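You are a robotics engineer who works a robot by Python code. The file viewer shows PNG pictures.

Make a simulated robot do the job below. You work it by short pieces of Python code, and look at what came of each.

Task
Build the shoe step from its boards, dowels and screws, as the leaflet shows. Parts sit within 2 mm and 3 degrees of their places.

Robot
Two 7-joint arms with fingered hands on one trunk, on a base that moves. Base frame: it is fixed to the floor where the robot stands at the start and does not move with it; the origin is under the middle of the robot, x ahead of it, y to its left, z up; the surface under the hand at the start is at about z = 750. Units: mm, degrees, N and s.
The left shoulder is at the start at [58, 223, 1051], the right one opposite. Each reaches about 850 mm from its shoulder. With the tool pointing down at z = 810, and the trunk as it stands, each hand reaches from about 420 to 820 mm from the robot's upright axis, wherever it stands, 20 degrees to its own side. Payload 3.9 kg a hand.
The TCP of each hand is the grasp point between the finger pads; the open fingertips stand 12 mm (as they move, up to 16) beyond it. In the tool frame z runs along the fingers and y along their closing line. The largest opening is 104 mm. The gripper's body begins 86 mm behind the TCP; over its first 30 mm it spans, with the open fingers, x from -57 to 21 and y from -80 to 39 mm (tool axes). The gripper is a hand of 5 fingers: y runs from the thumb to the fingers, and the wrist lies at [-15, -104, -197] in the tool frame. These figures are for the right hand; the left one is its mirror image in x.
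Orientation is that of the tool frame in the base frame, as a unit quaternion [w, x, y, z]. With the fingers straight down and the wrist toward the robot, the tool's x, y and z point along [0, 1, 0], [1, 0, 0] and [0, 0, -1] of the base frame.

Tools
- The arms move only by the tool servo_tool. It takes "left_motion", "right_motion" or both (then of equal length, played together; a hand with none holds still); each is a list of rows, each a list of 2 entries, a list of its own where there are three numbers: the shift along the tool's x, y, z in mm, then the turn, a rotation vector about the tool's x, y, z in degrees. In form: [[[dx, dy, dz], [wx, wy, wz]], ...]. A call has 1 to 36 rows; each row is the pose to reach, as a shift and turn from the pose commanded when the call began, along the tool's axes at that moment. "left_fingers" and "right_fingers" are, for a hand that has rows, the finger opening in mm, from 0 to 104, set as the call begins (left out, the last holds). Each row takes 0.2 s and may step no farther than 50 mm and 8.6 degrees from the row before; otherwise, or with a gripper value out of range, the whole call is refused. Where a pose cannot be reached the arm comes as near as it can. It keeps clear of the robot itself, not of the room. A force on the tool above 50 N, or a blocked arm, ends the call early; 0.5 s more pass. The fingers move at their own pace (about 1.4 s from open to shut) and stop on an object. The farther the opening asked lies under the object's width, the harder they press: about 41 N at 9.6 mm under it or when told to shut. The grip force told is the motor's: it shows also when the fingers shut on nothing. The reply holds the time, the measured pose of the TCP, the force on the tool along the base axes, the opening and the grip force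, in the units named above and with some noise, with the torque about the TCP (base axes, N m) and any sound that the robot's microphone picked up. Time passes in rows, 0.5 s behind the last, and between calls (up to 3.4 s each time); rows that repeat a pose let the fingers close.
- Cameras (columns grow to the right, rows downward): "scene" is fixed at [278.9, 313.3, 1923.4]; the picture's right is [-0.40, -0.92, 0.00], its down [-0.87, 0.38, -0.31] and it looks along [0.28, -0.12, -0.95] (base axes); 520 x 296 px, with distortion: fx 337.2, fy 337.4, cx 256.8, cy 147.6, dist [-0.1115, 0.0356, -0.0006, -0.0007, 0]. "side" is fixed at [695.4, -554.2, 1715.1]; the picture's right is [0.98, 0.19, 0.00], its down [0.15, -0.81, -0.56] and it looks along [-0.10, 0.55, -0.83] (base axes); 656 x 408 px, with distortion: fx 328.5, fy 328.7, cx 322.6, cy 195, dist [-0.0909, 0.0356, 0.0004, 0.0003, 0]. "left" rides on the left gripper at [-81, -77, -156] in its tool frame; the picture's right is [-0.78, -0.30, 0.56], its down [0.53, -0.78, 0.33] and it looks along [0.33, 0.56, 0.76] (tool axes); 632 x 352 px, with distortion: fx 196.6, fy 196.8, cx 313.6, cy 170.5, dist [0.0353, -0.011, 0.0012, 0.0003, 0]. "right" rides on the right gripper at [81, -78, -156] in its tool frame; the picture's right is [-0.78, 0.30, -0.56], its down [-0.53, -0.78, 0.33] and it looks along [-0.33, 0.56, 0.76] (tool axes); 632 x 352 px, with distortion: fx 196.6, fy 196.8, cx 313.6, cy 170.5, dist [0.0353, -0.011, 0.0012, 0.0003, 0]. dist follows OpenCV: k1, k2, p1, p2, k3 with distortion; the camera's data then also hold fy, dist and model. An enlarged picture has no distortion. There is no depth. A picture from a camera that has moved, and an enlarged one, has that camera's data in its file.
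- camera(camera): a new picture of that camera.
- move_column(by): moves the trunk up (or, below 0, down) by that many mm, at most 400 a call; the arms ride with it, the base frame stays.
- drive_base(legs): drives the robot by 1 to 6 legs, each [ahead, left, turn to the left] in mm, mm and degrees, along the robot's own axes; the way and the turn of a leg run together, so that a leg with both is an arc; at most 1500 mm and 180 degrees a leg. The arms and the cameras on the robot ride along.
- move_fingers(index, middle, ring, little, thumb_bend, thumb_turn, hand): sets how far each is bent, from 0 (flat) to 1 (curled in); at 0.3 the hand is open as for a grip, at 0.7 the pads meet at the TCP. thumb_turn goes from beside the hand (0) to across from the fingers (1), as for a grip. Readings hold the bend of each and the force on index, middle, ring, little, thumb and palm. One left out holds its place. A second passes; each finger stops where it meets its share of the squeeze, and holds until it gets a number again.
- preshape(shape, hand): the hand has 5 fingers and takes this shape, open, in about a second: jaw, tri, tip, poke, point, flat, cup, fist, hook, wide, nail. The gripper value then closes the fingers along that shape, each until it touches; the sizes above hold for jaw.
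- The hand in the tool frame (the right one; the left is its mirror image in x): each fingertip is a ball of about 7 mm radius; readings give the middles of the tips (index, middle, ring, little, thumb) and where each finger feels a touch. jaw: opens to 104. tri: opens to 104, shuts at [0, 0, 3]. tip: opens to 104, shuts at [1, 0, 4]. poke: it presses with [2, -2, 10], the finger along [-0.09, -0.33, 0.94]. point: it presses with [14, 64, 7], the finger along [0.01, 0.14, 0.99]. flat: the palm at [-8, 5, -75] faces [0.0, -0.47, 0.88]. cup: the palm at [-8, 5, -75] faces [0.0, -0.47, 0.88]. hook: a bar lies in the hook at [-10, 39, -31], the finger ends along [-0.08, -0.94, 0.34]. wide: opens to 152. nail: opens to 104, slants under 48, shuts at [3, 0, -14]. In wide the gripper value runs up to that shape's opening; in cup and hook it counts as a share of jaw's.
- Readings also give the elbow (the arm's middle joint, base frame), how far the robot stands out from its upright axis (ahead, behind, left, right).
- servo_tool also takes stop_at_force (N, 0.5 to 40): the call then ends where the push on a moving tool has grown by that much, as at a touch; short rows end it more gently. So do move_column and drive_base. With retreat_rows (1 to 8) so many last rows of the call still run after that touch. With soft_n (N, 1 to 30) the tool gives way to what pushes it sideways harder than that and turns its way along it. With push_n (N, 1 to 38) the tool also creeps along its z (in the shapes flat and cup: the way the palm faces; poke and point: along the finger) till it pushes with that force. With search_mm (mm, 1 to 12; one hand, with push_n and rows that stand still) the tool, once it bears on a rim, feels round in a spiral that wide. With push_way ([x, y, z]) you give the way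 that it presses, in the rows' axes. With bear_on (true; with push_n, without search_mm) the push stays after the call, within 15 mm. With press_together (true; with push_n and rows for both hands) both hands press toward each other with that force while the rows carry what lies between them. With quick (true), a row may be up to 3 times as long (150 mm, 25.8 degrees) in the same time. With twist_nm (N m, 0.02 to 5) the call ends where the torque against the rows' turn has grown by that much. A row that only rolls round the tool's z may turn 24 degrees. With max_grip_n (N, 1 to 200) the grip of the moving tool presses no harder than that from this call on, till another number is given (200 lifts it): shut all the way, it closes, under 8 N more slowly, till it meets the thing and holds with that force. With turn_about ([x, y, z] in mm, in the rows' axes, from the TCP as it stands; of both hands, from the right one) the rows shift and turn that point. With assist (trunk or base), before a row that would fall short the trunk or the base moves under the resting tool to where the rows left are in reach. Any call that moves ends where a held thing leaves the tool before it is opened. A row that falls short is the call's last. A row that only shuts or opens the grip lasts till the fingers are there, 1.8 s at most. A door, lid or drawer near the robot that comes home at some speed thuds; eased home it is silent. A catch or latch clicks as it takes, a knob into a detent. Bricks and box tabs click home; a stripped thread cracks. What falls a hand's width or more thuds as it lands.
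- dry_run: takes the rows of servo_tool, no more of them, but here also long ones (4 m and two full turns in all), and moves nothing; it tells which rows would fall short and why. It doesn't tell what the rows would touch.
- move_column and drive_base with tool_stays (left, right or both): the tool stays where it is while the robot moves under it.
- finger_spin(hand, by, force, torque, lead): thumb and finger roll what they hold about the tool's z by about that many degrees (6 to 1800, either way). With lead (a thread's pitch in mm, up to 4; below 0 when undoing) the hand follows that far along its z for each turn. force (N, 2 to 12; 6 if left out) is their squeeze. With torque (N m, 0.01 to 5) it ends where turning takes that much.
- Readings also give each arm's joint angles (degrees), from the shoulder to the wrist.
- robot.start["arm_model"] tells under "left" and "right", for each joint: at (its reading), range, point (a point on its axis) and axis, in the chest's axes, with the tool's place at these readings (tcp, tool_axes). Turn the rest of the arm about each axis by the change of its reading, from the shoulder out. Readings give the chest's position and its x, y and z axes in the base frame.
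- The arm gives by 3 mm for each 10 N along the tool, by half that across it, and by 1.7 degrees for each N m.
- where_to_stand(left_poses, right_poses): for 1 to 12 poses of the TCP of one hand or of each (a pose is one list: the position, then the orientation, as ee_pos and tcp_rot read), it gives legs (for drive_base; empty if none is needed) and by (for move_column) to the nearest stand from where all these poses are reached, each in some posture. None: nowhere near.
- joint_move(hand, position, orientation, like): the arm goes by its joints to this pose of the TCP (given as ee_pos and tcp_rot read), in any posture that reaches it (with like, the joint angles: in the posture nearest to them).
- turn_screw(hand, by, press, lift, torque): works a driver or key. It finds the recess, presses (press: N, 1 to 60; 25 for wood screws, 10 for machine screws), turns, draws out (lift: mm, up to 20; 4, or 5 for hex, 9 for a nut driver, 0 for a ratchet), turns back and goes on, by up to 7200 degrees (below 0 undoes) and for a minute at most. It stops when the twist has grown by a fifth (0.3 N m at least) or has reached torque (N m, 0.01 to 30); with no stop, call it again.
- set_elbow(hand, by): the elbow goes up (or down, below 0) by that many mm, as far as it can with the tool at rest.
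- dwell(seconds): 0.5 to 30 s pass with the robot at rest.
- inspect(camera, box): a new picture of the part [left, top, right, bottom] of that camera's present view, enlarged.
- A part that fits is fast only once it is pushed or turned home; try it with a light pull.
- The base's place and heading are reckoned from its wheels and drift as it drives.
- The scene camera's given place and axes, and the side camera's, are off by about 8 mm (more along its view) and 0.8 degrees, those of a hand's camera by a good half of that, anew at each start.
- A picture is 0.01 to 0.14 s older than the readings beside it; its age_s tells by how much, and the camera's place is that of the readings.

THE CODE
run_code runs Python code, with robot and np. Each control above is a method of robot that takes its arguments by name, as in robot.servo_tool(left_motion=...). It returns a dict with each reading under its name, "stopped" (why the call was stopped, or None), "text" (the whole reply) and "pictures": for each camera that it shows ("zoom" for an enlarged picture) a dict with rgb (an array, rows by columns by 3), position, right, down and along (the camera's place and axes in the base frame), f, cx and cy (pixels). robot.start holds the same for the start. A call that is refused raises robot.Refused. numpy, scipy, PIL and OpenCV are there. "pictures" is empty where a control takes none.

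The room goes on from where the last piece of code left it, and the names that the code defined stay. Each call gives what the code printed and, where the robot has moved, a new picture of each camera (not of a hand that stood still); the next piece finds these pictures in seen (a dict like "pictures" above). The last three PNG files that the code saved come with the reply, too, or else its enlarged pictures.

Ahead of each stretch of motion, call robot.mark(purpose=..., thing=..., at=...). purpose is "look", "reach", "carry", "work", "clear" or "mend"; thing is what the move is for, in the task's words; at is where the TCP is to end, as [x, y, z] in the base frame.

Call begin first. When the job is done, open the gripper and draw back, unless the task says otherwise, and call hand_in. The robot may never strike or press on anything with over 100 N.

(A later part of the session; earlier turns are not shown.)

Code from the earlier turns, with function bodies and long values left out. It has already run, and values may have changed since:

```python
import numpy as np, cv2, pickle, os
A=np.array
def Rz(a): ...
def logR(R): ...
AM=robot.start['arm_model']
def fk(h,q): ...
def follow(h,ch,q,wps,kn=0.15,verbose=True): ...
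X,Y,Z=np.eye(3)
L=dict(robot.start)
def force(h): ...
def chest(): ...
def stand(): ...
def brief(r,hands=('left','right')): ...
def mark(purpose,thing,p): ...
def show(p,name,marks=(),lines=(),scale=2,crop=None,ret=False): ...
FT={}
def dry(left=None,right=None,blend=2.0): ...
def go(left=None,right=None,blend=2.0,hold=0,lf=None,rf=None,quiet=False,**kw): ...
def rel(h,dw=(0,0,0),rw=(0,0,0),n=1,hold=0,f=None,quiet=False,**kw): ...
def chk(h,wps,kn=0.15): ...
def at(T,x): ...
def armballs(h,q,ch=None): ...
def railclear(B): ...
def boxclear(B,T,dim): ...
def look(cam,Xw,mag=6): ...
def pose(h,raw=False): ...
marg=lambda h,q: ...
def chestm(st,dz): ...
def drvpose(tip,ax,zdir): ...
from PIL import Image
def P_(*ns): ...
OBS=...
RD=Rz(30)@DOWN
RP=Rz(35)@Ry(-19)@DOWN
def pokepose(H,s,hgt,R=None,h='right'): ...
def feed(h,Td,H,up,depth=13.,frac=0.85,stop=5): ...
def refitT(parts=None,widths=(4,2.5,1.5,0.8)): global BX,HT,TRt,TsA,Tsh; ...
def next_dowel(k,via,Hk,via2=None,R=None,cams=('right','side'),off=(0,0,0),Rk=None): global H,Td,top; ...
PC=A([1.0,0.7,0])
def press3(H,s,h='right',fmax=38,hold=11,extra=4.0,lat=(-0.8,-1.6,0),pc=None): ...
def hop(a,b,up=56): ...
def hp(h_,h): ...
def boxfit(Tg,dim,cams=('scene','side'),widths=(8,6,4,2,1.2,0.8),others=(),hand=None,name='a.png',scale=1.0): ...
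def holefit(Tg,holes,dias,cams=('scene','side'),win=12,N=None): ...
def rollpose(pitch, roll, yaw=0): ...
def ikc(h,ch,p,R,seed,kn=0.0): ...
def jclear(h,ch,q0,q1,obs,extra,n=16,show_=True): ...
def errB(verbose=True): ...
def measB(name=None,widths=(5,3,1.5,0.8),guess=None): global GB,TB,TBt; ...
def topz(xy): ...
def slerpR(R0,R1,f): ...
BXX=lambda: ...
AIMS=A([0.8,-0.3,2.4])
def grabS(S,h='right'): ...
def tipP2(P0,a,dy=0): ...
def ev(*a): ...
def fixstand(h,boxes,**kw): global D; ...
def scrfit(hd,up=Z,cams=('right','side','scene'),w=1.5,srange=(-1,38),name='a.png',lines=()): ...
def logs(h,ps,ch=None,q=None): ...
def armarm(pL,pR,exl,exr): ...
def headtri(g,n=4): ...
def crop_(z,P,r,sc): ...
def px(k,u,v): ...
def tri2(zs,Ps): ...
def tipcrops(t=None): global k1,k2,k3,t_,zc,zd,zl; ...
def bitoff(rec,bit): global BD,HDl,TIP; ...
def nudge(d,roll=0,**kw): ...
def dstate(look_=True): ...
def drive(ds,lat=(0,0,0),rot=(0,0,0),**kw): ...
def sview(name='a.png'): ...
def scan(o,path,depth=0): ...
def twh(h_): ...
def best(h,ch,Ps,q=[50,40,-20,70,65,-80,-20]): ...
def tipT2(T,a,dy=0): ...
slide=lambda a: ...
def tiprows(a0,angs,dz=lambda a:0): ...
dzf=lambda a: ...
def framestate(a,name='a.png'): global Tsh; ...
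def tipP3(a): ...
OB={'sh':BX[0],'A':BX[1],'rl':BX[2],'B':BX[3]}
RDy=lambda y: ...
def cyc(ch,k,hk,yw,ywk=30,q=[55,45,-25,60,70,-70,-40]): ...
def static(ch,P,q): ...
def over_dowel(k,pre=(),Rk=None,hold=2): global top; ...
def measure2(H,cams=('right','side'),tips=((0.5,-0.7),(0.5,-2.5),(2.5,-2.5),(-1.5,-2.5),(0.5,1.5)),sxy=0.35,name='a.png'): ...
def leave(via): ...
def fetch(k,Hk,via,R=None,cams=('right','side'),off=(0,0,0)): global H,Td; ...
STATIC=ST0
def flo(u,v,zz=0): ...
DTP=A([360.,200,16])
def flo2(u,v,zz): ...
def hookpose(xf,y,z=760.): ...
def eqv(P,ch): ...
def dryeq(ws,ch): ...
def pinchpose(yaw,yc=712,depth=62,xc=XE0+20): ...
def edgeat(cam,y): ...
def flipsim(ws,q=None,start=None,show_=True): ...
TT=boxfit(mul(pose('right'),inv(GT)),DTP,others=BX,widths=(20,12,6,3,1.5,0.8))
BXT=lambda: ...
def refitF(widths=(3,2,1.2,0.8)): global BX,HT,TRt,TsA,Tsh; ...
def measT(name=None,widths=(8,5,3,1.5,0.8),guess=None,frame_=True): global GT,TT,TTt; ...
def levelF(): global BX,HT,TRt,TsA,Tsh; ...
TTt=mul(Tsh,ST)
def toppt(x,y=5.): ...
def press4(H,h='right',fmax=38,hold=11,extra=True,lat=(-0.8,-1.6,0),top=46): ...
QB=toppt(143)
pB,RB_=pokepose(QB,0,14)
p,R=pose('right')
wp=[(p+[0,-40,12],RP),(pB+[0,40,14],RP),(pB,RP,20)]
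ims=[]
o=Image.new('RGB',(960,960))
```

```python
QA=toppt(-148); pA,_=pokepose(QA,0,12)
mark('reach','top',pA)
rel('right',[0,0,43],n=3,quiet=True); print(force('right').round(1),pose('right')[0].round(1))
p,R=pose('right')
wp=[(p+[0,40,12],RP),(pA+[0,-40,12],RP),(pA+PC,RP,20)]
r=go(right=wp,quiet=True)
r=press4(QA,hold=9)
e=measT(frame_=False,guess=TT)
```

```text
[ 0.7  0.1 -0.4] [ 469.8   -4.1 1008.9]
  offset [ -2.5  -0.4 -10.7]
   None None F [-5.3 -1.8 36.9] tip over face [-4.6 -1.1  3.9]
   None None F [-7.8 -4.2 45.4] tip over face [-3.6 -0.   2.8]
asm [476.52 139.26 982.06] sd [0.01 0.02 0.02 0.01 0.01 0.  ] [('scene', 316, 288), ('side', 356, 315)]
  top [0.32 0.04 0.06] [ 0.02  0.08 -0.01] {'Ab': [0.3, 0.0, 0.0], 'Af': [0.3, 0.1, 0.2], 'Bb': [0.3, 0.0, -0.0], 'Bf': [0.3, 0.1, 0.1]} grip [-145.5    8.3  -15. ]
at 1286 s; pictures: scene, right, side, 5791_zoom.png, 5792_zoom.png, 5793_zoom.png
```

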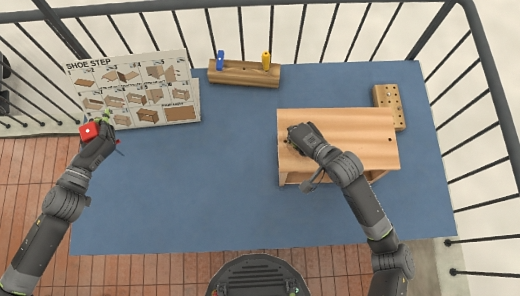

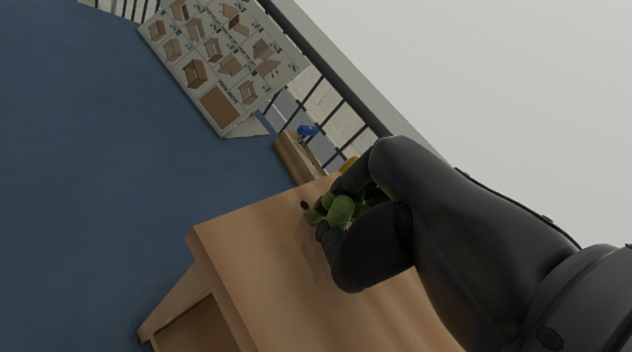

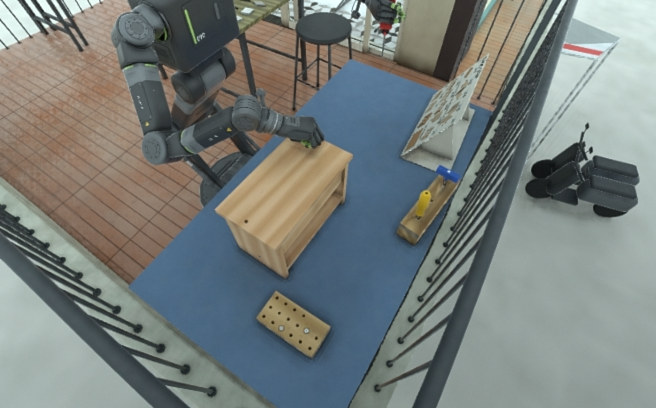

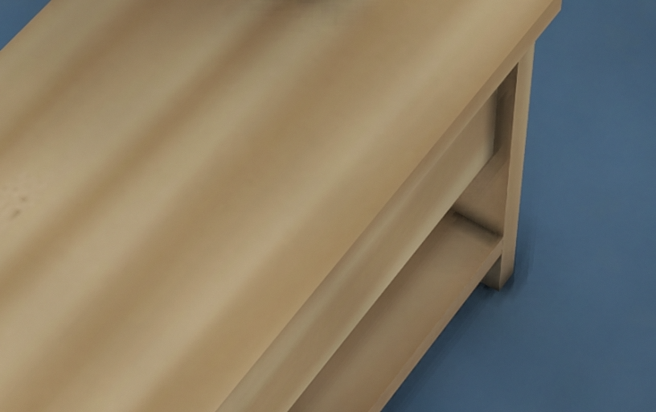

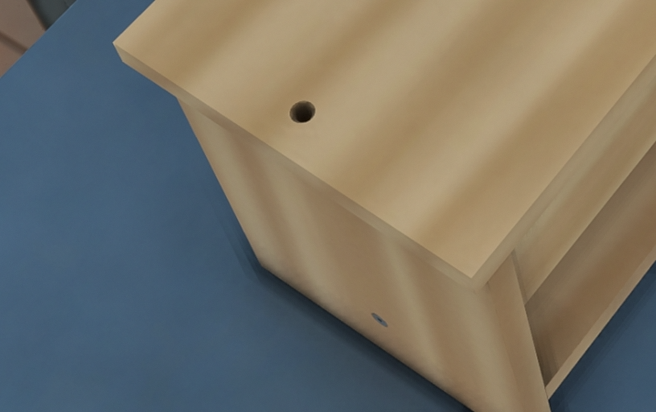

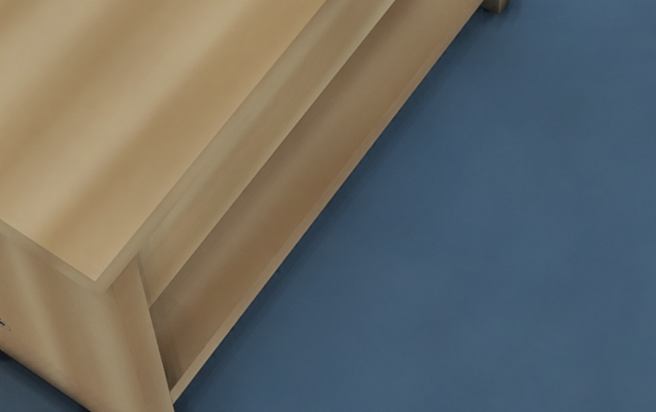

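```python
mark('clear','top',pose('right')[0]+[0,0,30])
rel('right',[0,0,60],n=3,quiet=True); brief({})
refitF(); levelF(); e=measT(frame_=False,guess=TT)
P_('ev','static','ikw','ikc','best','railclear','clr','armarm','logs','fixstand','drvpose','grabS','scrfit','tipmove','chestm','drive_to','newstand','armballs','handballs','drvballs','marg','follow','jpath','jmove','swivel_sols')
```

```text
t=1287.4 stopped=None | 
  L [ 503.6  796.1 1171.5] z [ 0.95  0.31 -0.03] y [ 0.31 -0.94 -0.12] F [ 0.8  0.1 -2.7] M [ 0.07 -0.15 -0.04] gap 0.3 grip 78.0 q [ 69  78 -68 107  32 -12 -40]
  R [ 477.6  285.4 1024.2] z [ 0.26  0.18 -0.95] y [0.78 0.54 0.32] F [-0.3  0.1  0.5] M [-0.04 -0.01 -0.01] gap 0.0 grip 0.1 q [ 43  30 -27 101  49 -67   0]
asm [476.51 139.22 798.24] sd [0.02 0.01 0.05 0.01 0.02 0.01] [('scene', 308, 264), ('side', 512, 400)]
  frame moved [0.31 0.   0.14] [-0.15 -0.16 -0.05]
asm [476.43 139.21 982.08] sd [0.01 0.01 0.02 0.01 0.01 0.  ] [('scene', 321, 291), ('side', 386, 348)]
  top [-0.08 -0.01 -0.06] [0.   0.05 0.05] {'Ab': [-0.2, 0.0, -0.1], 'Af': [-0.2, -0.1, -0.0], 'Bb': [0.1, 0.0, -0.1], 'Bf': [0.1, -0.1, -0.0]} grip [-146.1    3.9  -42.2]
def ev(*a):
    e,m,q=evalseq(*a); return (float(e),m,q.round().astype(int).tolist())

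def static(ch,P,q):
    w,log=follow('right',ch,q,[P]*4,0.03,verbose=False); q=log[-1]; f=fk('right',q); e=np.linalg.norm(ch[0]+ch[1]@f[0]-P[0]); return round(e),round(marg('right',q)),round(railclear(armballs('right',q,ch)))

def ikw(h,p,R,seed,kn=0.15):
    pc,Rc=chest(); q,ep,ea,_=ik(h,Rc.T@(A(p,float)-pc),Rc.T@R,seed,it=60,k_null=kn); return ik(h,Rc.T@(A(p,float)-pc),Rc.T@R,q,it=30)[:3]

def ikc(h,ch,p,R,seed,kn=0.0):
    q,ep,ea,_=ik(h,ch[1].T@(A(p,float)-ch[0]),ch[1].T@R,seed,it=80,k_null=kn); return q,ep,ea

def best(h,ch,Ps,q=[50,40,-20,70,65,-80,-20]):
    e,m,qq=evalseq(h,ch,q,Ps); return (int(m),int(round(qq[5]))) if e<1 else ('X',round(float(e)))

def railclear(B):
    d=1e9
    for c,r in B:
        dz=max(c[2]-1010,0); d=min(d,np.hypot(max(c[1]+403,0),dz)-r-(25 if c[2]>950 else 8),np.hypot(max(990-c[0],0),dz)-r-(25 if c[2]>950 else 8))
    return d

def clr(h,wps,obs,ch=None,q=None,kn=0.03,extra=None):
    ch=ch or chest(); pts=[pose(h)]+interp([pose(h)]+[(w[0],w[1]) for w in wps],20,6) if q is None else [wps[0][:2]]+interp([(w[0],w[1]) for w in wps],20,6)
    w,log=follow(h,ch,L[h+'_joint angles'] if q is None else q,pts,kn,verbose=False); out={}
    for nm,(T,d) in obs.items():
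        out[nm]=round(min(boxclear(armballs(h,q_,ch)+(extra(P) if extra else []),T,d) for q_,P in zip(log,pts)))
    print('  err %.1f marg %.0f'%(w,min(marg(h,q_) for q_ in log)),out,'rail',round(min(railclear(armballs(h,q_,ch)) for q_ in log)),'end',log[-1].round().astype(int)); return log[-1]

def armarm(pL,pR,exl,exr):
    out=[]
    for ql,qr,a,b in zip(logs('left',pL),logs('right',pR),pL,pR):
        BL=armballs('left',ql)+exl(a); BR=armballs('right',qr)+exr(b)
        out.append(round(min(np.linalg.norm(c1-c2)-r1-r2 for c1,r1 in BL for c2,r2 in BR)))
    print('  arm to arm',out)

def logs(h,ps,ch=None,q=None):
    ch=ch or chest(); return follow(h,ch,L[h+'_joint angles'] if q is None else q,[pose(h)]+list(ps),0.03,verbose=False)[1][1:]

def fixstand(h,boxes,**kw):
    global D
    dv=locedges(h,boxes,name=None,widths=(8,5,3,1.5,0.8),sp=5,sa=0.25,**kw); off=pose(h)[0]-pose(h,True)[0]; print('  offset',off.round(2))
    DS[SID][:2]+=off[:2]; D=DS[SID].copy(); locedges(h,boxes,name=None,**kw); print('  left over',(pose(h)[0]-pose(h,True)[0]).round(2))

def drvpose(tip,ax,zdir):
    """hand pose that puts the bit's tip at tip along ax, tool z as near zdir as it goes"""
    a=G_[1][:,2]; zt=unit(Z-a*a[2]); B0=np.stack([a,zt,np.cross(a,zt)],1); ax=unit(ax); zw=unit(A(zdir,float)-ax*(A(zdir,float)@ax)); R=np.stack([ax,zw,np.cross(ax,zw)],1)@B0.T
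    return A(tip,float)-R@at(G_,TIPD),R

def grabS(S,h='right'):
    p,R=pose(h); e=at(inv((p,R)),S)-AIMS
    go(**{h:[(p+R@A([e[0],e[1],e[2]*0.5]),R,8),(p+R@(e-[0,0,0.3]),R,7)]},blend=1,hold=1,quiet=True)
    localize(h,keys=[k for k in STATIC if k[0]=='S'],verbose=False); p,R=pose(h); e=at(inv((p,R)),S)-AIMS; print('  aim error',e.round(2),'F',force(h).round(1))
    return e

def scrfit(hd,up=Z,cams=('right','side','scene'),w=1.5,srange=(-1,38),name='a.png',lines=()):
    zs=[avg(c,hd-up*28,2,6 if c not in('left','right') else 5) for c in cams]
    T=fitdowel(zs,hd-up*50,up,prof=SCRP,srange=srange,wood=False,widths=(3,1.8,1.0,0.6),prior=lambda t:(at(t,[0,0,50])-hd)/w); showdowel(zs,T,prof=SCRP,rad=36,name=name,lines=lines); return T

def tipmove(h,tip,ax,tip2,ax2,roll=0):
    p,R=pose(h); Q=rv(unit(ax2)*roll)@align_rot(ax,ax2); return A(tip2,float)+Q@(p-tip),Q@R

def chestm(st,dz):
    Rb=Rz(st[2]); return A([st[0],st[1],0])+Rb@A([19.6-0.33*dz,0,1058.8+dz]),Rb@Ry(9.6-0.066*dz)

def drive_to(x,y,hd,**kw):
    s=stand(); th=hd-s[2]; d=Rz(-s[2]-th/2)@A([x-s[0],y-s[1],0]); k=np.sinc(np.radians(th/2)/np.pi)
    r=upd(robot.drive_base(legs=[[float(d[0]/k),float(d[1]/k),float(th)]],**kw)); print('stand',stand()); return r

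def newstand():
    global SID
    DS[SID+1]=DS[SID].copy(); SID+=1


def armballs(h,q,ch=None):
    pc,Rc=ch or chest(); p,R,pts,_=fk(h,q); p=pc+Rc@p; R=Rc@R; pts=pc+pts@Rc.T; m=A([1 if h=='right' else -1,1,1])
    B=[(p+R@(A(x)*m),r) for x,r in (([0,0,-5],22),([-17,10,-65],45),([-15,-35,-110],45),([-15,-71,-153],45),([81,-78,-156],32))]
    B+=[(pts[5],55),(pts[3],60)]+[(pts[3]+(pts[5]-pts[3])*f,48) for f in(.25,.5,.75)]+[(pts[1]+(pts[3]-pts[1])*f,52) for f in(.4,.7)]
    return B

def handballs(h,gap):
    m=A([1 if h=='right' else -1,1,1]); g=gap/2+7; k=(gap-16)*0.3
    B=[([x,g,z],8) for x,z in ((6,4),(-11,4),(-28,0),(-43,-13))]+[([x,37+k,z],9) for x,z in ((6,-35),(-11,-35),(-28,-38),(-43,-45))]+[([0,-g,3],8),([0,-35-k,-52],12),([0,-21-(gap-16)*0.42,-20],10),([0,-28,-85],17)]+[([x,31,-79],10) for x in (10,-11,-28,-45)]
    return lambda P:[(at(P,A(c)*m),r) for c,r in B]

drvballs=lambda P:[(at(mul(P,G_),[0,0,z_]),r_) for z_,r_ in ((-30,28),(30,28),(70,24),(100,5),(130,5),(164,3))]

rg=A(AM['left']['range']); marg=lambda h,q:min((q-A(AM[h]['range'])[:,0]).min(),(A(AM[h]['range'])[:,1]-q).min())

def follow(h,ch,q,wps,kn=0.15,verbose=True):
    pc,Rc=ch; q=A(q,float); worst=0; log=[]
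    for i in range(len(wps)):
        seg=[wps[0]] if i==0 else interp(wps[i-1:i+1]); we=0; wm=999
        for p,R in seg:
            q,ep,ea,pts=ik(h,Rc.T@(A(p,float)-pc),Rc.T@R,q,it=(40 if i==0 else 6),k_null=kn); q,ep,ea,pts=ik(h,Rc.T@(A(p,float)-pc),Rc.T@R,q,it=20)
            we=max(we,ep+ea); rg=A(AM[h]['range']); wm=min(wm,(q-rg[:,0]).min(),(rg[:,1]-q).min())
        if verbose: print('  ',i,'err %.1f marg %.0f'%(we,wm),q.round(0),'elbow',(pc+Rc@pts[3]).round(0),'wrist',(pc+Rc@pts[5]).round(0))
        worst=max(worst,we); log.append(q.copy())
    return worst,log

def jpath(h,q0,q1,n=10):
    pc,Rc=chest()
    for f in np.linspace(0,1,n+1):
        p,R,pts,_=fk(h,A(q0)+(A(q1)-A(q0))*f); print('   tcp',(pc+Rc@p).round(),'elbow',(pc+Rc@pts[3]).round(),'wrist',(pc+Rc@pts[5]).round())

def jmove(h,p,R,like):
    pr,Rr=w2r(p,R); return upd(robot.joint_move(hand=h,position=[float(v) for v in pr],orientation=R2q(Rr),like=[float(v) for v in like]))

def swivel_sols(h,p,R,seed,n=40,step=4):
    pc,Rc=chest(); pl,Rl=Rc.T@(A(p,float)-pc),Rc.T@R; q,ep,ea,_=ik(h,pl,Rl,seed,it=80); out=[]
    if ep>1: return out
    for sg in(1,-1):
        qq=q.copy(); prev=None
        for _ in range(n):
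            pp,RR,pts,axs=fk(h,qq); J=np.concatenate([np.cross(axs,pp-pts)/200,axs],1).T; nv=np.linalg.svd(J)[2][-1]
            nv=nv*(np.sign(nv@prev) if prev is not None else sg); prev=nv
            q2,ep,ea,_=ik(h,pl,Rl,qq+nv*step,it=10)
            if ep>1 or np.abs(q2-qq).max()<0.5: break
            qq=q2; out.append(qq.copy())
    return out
at 1287 s; pictures: scene, right, left, side, 5817_zoom.png, 5818_zoom.png, 5819_zoom.png
```

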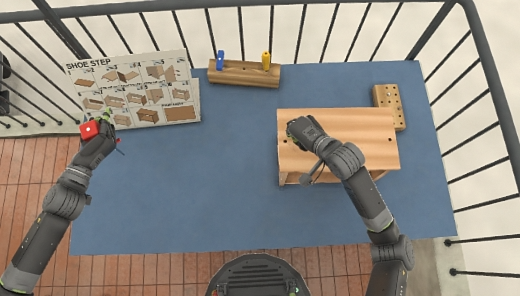

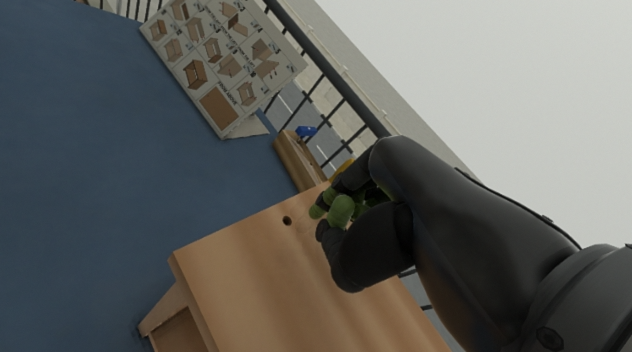

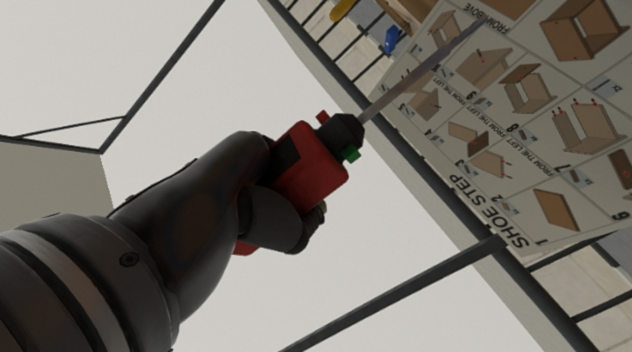

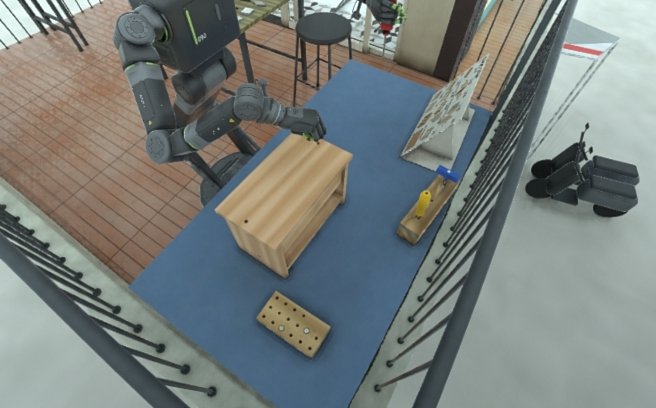

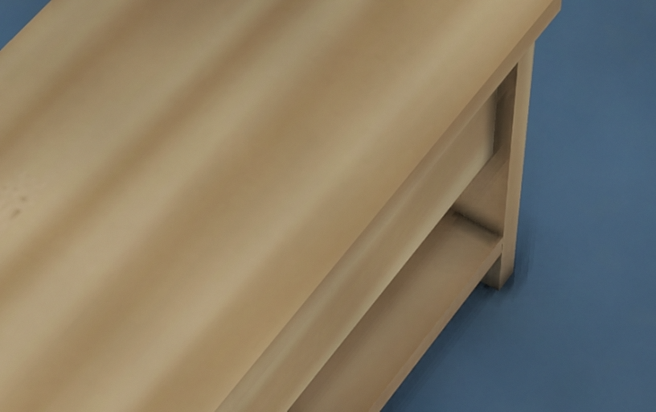

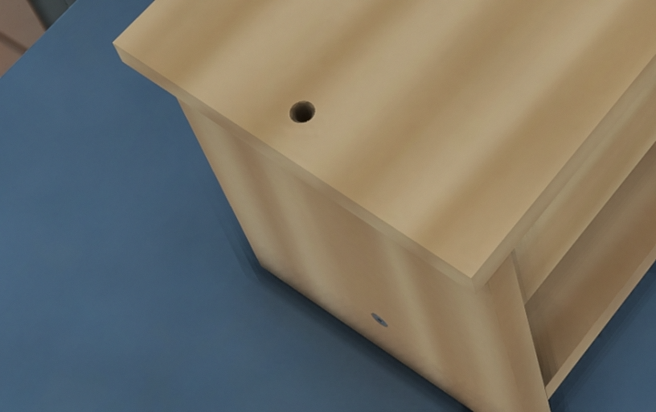

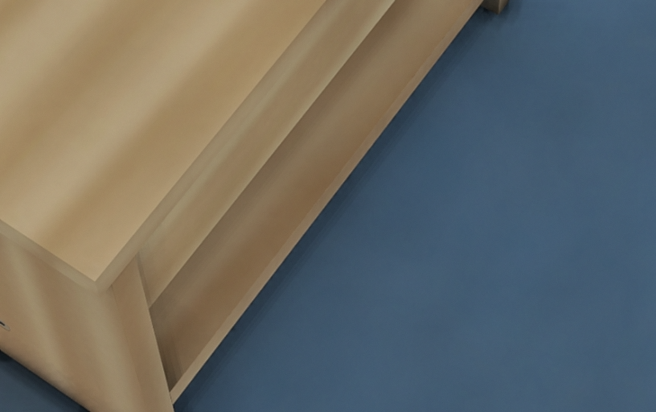

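```python
z=robot.inspect(camera='scene',box=[60,45,210,135])['pictures']['zoom']
im=Image.fromarray(z['rgb']); im=im.resize((im.width*3,im.height*3),Image.BICUBIC); im.save('a.png'); print(im.size)
z=robot.inspect(camera='left',box=[380,0,632,260])['pictures']['zoom']
im=Image.fromarray(z['rgb']).rotate(-120,expand=True,resample=Image.BICUBIC); im=im.resize((im.width*2,im.height*2),Image.BICUBIC); im.save('b.png')
print(OB.keys(),OBS.keys()); print(STATIC.keys()); print(RD,AIMS); P_('evalseq','RDy','localize','fetch','over_dowel','leave','boxclear','locedges')
```

```text
(1560, 885)
dict_keys(['sh', 'A', 'rl', 'B']) dict_keys(['leaf', 'rack', 'key', 'yel', 'drv0'])
Traceback (most recent call last):
  File "code497", line 5, in <module>
    print(OB.keys(),OBS.keys()); print(STATIC.keys()); print(RD,AIMS); P_('evalseq','RDy','localize','fetch','over_dowel','leave','boxclear','locedges')
                                       ^^^^^^^^^^^
AttributeError: 'set' object has no attribute 'keys'
at 1287 s; pictures: a.png, b.png
```

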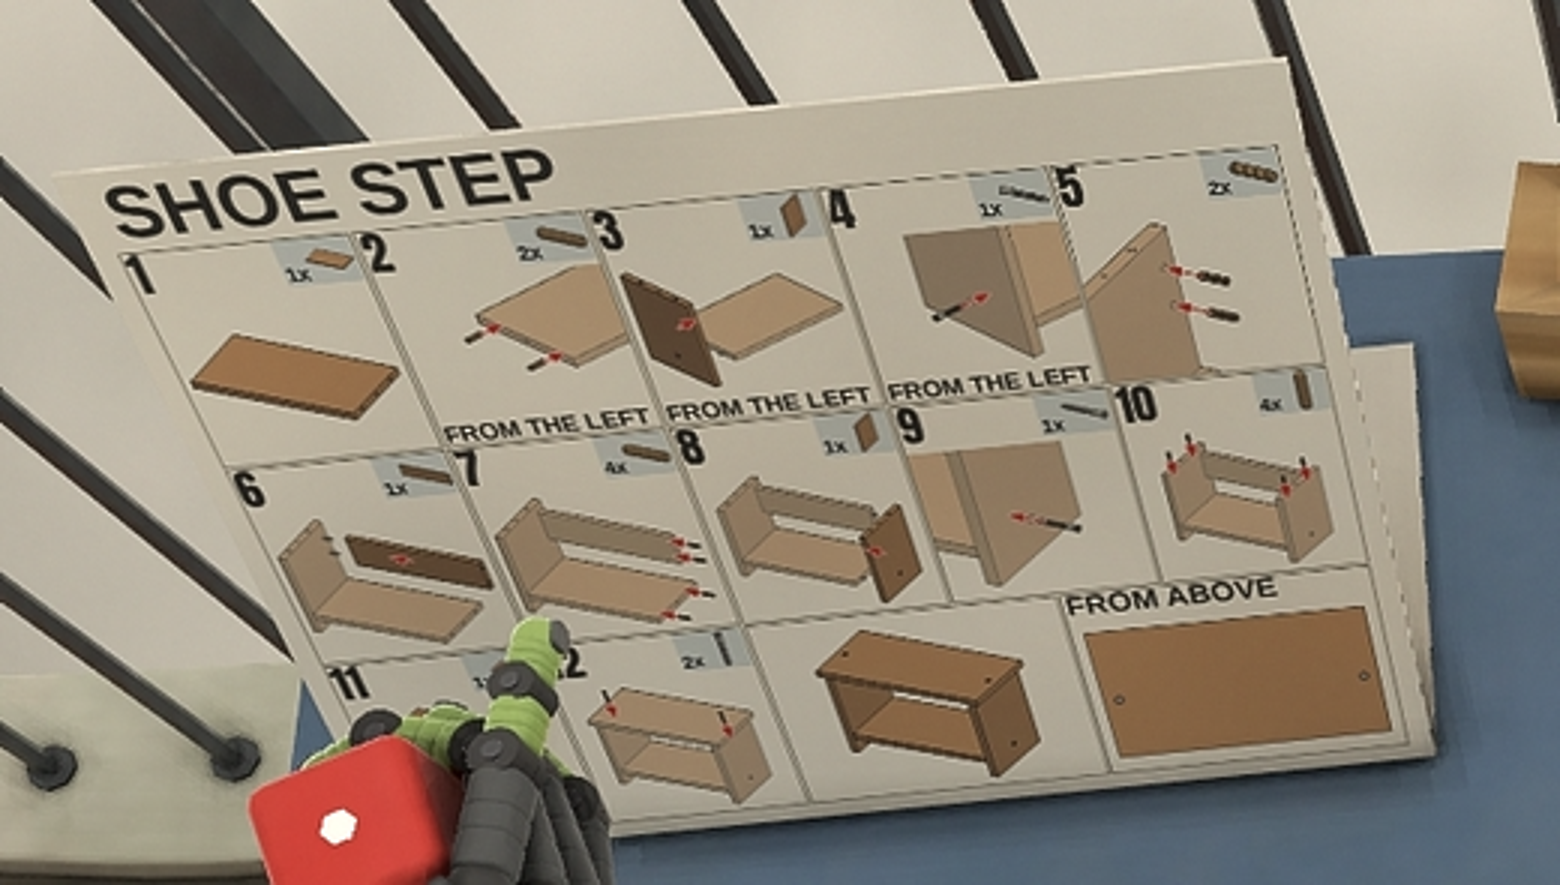

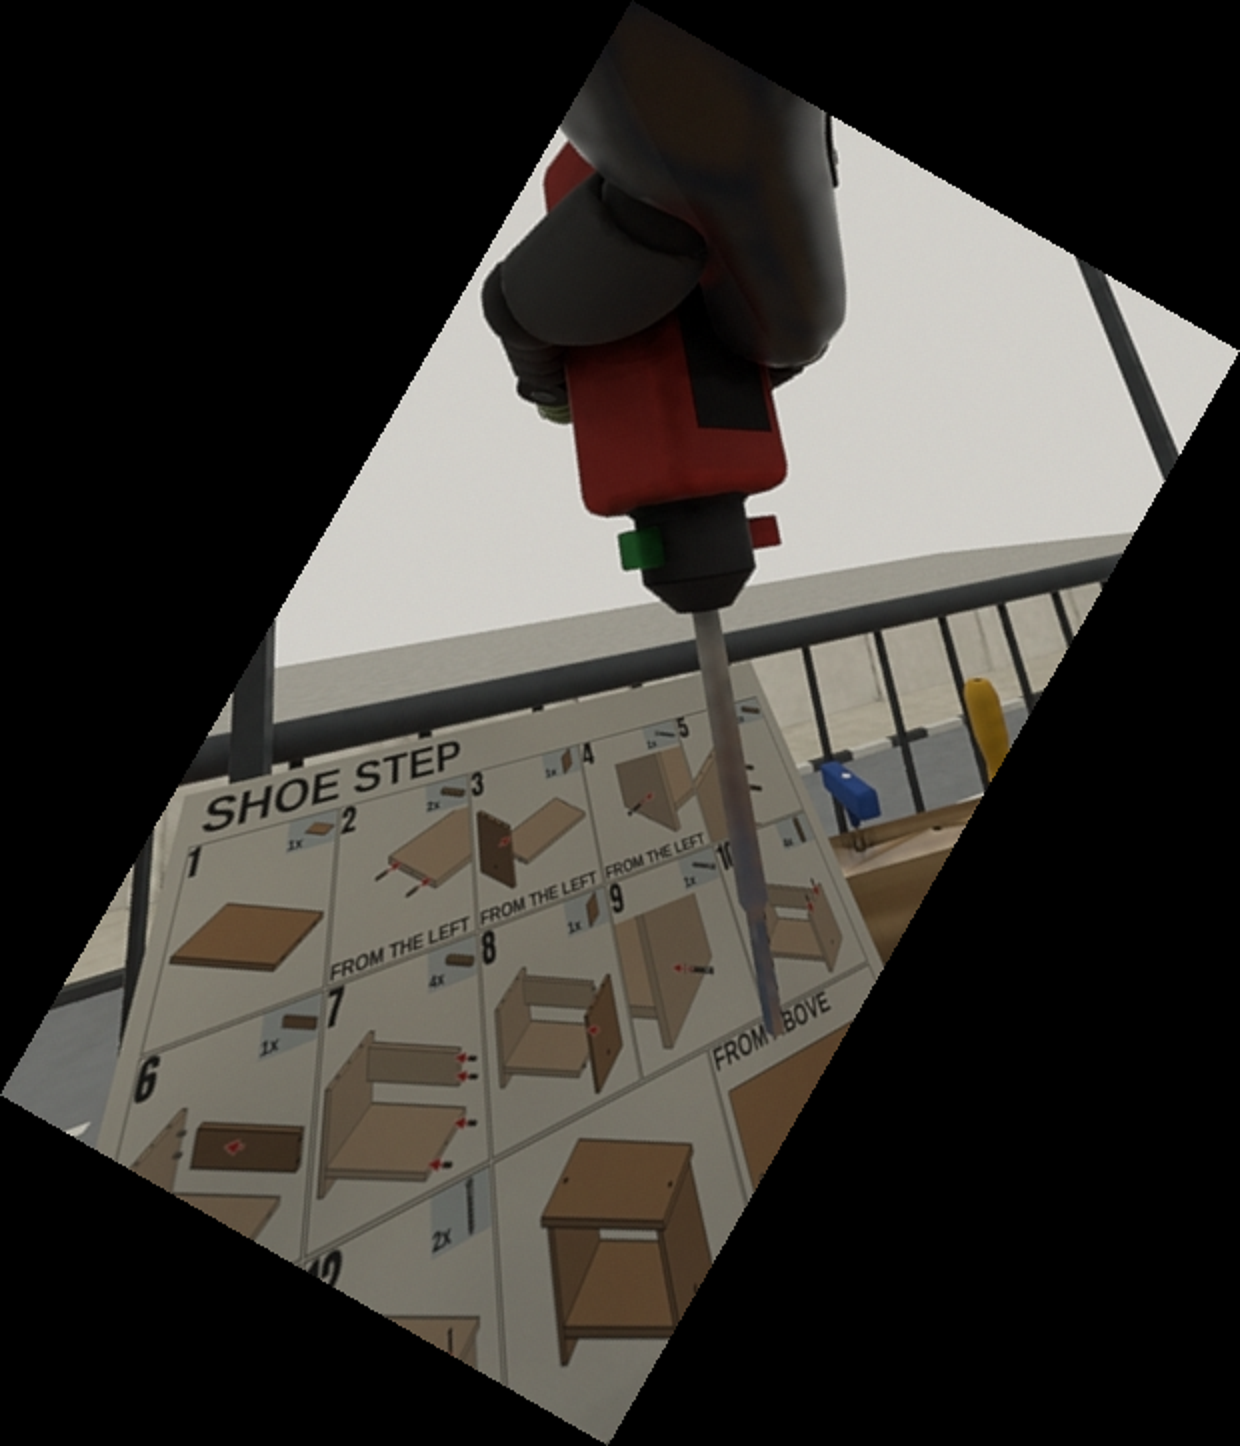

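```python
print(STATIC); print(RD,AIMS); P_('evalseq','RDy','localize','fetch','over_dowel','leave','boxclear','locedges')
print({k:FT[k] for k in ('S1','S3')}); print(stand(),L.get('trunk travel'),chest()); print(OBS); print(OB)
```

```text
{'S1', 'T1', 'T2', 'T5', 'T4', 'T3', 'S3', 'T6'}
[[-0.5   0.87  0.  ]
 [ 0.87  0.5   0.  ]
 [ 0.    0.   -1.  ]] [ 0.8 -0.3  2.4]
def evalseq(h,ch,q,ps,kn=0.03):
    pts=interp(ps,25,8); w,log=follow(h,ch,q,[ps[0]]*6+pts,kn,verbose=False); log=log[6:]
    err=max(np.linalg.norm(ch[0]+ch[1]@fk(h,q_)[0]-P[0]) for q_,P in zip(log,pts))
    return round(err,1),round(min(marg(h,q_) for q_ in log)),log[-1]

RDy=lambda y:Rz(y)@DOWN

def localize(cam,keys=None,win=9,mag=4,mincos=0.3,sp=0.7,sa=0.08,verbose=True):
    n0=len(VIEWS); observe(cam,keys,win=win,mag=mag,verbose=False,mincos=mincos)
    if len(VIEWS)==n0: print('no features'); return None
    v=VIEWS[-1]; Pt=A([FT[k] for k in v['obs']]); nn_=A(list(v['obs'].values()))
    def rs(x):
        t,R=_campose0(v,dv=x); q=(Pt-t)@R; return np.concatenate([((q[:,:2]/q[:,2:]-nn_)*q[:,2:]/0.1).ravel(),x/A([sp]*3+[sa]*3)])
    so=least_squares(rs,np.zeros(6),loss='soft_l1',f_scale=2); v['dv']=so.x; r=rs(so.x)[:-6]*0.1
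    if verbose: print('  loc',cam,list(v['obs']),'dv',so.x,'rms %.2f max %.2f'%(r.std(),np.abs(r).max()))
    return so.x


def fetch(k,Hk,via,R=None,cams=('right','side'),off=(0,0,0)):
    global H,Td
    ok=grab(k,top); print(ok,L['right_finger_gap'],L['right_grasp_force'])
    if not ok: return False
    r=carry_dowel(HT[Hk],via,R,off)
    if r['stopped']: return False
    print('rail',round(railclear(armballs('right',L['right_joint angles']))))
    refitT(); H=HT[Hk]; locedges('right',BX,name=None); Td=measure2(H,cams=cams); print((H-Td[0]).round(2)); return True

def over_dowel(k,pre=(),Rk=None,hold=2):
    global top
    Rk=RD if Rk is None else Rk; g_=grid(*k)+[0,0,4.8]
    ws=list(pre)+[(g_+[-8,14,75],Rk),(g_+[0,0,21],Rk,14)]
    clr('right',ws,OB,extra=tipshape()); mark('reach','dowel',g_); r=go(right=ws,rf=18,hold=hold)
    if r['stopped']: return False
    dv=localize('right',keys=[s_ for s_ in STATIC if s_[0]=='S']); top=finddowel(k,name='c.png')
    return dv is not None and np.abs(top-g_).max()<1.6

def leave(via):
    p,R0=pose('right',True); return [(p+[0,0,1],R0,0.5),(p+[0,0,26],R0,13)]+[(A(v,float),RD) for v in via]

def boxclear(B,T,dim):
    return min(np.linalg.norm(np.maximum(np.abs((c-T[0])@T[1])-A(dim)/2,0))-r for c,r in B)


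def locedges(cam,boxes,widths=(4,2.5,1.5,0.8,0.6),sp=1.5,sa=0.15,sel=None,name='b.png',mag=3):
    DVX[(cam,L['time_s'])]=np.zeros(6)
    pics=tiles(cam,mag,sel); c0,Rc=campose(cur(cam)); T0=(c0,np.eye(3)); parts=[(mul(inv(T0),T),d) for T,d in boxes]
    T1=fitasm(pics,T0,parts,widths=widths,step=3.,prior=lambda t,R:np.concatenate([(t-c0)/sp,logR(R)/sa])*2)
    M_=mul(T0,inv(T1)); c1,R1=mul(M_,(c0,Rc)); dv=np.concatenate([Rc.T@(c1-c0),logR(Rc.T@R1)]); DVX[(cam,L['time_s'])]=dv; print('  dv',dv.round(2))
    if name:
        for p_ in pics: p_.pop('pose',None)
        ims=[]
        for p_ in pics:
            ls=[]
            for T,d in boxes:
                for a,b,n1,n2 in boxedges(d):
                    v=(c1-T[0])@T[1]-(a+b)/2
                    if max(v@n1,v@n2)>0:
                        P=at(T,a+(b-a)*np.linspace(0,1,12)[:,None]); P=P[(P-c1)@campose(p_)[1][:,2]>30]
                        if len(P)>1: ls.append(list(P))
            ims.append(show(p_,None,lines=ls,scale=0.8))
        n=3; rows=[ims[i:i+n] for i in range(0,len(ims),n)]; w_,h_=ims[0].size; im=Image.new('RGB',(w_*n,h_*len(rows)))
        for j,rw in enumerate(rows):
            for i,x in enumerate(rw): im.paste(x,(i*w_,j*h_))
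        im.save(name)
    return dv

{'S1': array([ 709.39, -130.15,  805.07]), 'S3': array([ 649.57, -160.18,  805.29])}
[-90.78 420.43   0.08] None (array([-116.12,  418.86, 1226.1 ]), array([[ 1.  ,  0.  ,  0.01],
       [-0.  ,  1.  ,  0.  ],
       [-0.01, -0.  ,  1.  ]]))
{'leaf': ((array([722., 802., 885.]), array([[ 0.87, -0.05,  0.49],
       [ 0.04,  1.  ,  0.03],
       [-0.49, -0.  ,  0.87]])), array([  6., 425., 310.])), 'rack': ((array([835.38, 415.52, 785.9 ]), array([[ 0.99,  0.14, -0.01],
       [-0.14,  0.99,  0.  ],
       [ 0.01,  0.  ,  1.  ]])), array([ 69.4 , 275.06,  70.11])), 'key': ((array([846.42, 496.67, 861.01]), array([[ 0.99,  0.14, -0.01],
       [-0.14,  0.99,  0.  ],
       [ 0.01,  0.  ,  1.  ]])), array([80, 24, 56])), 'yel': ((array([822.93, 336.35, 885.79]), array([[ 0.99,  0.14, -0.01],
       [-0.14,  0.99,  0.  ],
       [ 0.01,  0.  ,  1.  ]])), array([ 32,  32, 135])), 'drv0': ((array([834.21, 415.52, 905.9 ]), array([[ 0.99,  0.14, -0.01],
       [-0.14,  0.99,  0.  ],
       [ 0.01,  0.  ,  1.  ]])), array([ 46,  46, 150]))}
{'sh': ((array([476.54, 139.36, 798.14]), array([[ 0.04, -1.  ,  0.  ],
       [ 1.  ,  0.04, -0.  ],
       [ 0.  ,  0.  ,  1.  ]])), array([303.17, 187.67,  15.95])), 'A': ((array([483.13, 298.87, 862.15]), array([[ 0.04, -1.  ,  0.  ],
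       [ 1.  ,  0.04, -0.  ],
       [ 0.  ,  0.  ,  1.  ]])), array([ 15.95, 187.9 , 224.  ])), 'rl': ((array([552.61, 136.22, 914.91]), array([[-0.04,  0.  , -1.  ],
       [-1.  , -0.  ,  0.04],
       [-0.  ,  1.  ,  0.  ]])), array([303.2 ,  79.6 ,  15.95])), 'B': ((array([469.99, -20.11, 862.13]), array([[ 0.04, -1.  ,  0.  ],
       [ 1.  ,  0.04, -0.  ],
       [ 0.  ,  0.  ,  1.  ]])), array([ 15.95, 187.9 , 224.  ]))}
at 1287 s; pictures: none, as the robot has not moved
```

```python
OB['top']=(TT,DTP)
HA,HB=at(TT,[-160,8.1,-8]),at(TT,[160,8.1,-8]); print(HA,HB)
def st1(ch,P,q=[50,40,-20,70,65,-80,-20],h='right',ex=None):
    w,log=follow(h,ch,q,[P]*4,0.03,verbose=False); q=log[-1]; f=fk(h,q); e=np.linalg.norm(ch[0]+ch[1]@f[0]-P[0])+np.linalg.norm(logR(ch[1]@f[1]@P[1].T)); B=armballs(h,q,ch)
    return round(e),round(marg(h,q)),round(railclear(B)),round(min(boxclear(B[1:],*OB[k]) for k in ('top','B','A'))),q
import time; t0=time.time()
for st,dz in (((20,205,0),20),((20,205,0),50),((50,220,0),40),((60,250,0),30),((40,240,-10),30),((20,200,12),20),((60,220,10),50),((80,270,0),30)):
    ch=chestm(st,dz); print(st,dz)
    for nm,P,yaws in (('S1',FT['S1']+[0,0,2],(0,15,30,45)),('S3',FT['S3']+[0,0,2],(0,15,30,45)),('A',HA+[0,0,60],(15,30,45,60)),('B',HB+[0,0,60],(-15,0,15,30))):
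        print('   ',nm,[(y,)+st1(ch,(P,RDy(y)))[:4] for y in yaws])
print(time.time()-t0)
```

```text
[473.94 299.4  990.09] [462.76 -20.41 990.08]
(20, 205, 0) 20
    S1 [(0, 0, 44, 154, 30), (15, 0, 45, 150, 20), (30, 0, 43, 128, 32), (45, 0, 34, 108, 57)]
    S3 [(0, 0, 40, 107, 5), (15, 0, 42, 104, 27), (30, 0, 40, 98, 54), (45, 0, 35, 78, 83)]
    A [(15, 0, 18, 315, 80), (30, 0, 19, 294, 65), (45, 0, 21, 285, 36), (60, 0, 24, 280, 23)]
    B [(-15, 0, 12, 100, 80), (0, 0, 13, 66, 80), (15, 0, 16, 48, 80), (30, 0, 18, 41, 80)]
(20, 205, 0) 50
    S1 [(0, 0, 48, 165, 30), (15, 0, 49, 147, 20), (30, 0, 41, 128, 32), (45, 0, 22, 108, 50)]
    S3 [(0, 0, 45, 117, 5), (15, 0, 46, 115, 27), (30, 0, 44, 98, 54), (45, 0, 38, 78, 83)]
    A [(15, 0, 16, 314, 80), (30, 0, 17, 297, 55), (45, 0, 22, 284, 38), (60, 0, 25, 279, 28)]
    B [(-15, 0, 12, 102, 80), (0, 0, 14, 69, 80), (15, 0, 17, 51, 80), (30, 0, 19, 45, 80)]
(50, 220, 0) 40
    S1 [(0, 0, 44, 151, 30), (15, 0, 46, 148, 20), (30, 0, 44, 128, 32), (45, 0, 39, 108, 57)]
    S3 [(0, 0, 43, 107, 5), (15, 0, 44, 105, 27), (30, 0, 42, 98, 54), (45, 0, 37, 78, 83)]
    A [(15, 0, 19, 320, 80), (30, 0, 20, 293, 80), (45, 0, 21, 282, 43), (60, 0, 24, 276, 27)]
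    B [(-15, 0, 11, 99, 80), (0, 0, 13, 66, 80), (15, 0, 16, 48, 80), (30, 0, 19, 41, 80)]
(60, 250, 0) 30
    S1 [(0, 0, 44, 163, 30), (15, 0, 44, 151, 20), (30, 0, 42, 128, 32), (45, 0, 37, 108, 57)]
    S3 [(0, 0, 43, 121, 5), (15, 0, 44, 120, 27), (30, 0, 41, 98, 54), (45, 0, 35, 78, 83)]
    A [(15, 0, 19, 321, 80), (30, 0, 20, 294, 80), (45, 0, 20, 282, 43), (60, 0, 23, 277, 23)]
    B [(-15, 0, 10, 95, 80), (0, 0, 13, 70, 80), (15, 0, 16, 58, 80), (30, 0, 19, 54, 80)]
(40, 240, -10) 30
    S1 [(0, 0, 44, 178, 30), (15, 0, 43, 151, 20), (30, 0, 28, 128, 32), (45, 12, 17, 116, 32)]
    S3 [(0, 0, 43, 148, 5), (15, 0, 44, 121, 27), (30, 0, 41, 98, 54), (45, 0, 36, 78, 83)]
    A [(15, 0, 19, 315, 80), (30, 0, 21, 295, 63), (45, 0, 24, 285, 41), (60, 0, 26, 281, 30)]
    B [(-15, 0, 14, 107, 80), (0, 0, 16, 79, 80), (15, 0, 17, 67, 80), (30, 0, 19, 64, 80)]
(20, 200, 12) 20
    S1 [(0, 0, 42, 123, 30), (15, 0, 44, 121, 20), (30, 0, 42, 126, 32), (45, 0, 37, 108, 57)]
    S3 [(0, 0, 43, 75, 5), (15, 0, 46, 74, 27), (30, 0, 44, 78, 54), (45, 0, 38, 78, 83)]
    A [(15, 0, 17, 321, 80), (30, 0, 18, 296, 77), (45, 0, 18, 285, 39), (60, 0, 20, 281, 17)]
    B [(-15, 0, 6, 88, 80), (0, 0, 9, 58, 80), (15, 0, 13, 41, 80), (30, 0, 18, 33, 80)]
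(60, 220, 10) 50
    S1 [(0, 0, 45, 125, 30), (15, 0, 48, 122, 20), (30, 0, 45, 125, 32), (45, 0, 40, 108, 57)]
    S3 [(0, 0, 47, 81, 5), (15, 0, 50, 62, 27), (30, 0, 47, 66, 54), (45, 0, 41, 74, 83)]
    A [(15, 0, 18, 332, 80), (30, 0, 18, 300, 80), (45, 0, 19, 283, 54), (60, 0, 21, 277, 27)]
    B [(-15, 0, 5, 89, 80), (0, 0, 6, 60, 80), (15, 0, 8, 46, 80), (30, 0, 12, 40, 80)]
(80, 270, 0) 30
    S1 [(0, 0, 43, 166, 30), (15, 0, 44, 151, 20), (30, 0, 41, 128, 32), (45, 0, 35, 108, 50)]
    S3 [(0, 0, 43, 127, 5), (15, 0, 44, 121, 27), (30, 0, 41, 98, 54), (45, 0, 35, 78, 83)]
    A [(15, 0, 19, 325, 80), (30, 0, 20, 295, 80), (45, 0, 21, 281, 52), (60, 0, 22, 276, 25)]
    B [(-15, 0, 9, 94, 80), (0, 0, 12, 74, 80), (15, 0, 15, 65, 80), (30, 0, 19, 61, 80)]
6.146515607833862
at 1287 s; pictures: none, as the robot has not moved
```

```python
print(A(AM['right']['range']).T, A(AM['left']['range']).T)
for st,dz in (((84,300,0),30),((84,330,0),20),((84,330,0),50),((84,364,0),30),((70,310,0),70)):
    ch=chestm(st,dz); print(st,dz)
    for nm,P,yaws in (('S1',FT['S1']+[0,0,2],(15,30,38)),('S3',FT['S3']+[0,0,2],(15,30,38)),('A',HA+[0,0,60],(15,30,45)),('B',HB+[0,0,60],(0,15,30,45))):
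        print('   ',nm,[(y,)+st1(ch,(P,RDy(y)))[:4] for y in yaws])
qL=L['left_joint angles']
for st,dz in (((84,320,0),150),((84,320,0),80),((84,320,0),220),((20,320,0),150),((-90,380,0),150)):
    ch=chestm(st,dz); print('left',st,dz)
    for nm,H_ in (('A',HA),('B',HB)):
        for psi in (-10,-25,-40,-55):
            o=st1(ch,drvpose(H_+[0,0,20],-Z,Rz(psi)@X),q=qL,h='left'); print('    ',nm,psi,o[:4],o[4].round().astype(int))
P_('racktip')
```

```text
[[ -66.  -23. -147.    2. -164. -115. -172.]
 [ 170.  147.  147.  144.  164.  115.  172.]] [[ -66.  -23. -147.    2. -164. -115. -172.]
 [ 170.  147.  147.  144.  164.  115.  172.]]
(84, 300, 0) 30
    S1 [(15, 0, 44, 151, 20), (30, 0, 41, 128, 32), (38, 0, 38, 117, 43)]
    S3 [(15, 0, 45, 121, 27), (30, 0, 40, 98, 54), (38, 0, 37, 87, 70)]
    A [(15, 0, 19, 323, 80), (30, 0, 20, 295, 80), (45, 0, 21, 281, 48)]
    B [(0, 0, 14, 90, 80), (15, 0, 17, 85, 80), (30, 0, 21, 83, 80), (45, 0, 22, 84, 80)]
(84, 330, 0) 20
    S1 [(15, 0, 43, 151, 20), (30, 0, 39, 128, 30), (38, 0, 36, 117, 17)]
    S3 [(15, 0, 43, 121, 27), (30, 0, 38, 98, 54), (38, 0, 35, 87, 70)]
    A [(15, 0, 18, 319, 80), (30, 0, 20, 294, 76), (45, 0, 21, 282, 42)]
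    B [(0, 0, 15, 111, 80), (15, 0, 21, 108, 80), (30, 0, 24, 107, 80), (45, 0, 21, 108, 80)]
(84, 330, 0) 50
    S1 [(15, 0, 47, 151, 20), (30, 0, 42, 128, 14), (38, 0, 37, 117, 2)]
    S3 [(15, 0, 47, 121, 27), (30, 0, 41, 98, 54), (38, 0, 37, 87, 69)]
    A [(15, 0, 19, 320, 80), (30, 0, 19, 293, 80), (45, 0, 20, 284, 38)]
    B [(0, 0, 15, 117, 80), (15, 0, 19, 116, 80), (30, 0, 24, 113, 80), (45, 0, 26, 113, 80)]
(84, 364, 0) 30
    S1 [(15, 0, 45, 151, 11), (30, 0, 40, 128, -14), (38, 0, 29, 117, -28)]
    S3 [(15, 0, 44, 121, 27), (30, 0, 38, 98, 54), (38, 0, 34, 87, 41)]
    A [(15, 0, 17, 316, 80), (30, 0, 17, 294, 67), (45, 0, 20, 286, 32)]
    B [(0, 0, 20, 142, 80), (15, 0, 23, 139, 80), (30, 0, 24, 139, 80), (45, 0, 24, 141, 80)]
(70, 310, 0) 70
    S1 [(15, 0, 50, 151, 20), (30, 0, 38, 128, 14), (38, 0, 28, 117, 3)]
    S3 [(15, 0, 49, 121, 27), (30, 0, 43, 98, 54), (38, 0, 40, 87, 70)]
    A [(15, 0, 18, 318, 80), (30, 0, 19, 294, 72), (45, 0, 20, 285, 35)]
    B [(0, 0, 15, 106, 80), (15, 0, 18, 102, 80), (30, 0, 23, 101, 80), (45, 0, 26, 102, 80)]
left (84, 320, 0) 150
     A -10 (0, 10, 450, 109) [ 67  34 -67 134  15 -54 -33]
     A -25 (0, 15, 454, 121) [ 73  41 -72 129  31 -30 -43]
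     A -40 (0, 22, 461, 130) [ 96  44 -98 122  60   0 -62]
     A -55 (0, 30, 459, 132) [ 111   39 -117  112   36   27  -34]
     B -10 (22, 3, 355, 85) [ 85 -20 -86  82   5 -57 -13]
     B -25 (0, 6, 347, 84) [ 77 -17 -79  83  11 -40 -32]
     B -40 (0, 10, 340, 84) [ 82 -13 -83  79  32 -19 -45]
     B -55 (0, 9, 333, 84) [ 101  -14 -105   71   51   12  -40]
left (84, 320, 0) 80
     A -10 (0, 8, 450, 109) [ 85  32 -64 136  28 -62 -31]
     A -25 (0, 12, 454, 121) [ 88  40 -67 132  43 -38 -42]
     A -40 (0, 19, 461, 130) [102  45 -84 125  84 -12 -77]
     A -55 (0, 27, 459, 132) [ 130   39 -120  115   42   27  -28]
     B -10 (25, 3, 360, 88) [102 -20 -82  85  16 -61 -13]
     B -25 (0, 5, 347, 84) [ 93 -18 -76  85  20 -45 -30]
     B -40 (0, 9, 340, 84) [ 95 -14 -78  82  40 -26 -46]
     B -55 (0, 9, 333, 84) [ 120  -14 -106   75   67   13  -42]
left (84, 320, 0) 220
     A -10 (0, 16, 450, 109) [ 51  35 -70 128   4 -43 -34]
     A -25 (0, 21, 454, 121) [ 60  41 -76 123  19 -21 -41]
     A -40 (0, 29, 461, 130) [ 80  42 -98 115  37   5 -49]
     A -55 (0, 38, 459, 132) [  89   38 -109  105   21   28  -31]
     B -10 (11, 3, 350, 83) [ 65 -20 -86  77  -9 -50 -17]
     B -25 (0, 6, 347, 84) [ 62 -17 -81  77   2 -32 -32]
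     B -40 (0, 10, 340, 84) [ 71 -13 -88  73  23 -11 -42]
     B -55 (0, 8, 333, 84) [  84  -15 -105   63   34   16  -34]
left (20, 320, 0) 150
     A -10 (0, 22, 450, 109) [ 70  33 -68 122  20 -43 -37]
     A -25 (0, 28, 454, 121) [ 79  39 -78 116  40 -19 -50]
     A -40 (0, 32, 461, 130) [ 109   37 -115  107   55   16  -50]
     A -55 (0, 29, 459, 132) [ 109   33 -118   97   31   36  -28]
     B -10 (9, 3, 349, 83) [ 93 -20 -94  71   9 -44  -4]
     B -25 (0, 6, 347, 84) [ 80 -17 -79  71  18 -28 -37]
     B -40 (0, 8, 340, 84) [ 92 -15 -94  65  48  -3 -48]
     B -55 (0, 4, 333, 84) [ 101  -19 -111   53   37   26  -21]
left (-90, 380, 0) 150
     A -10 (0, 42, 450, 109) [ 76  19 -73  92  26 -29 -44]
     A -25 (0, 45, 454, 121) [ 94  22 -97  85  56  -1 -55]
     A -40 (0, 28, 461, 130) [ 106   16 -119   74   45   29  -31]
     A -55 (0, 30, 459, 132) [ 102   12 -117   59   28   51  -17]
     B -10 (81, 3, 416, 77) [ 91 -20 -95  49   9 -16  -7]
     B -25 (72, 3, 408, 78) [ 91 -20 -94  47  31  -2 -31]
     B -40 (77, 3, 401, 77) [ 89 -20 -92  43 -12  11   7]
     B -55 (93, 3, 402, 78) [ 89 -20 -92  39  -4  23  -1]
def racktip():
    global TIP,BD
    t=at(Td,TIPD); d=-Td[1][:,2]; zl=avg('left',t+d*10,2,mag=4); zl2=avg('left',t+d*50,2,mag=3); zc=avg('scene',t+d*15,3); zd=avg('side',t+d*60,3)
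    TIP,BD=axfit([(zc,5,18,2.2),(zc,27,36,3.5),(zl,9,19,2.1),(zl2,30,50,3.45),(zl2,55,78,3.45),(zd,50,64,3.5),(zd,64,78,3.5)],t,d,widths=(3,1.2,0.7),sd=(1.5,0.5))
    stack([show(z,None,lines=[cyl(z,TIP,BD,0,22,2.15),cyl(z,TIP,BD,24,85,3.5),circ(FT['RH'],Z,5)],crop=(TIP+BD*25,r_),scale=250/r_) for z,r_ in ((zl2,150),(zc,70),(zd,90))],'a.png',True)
at 1287 s; pictures: none, as the robot has not moved
```

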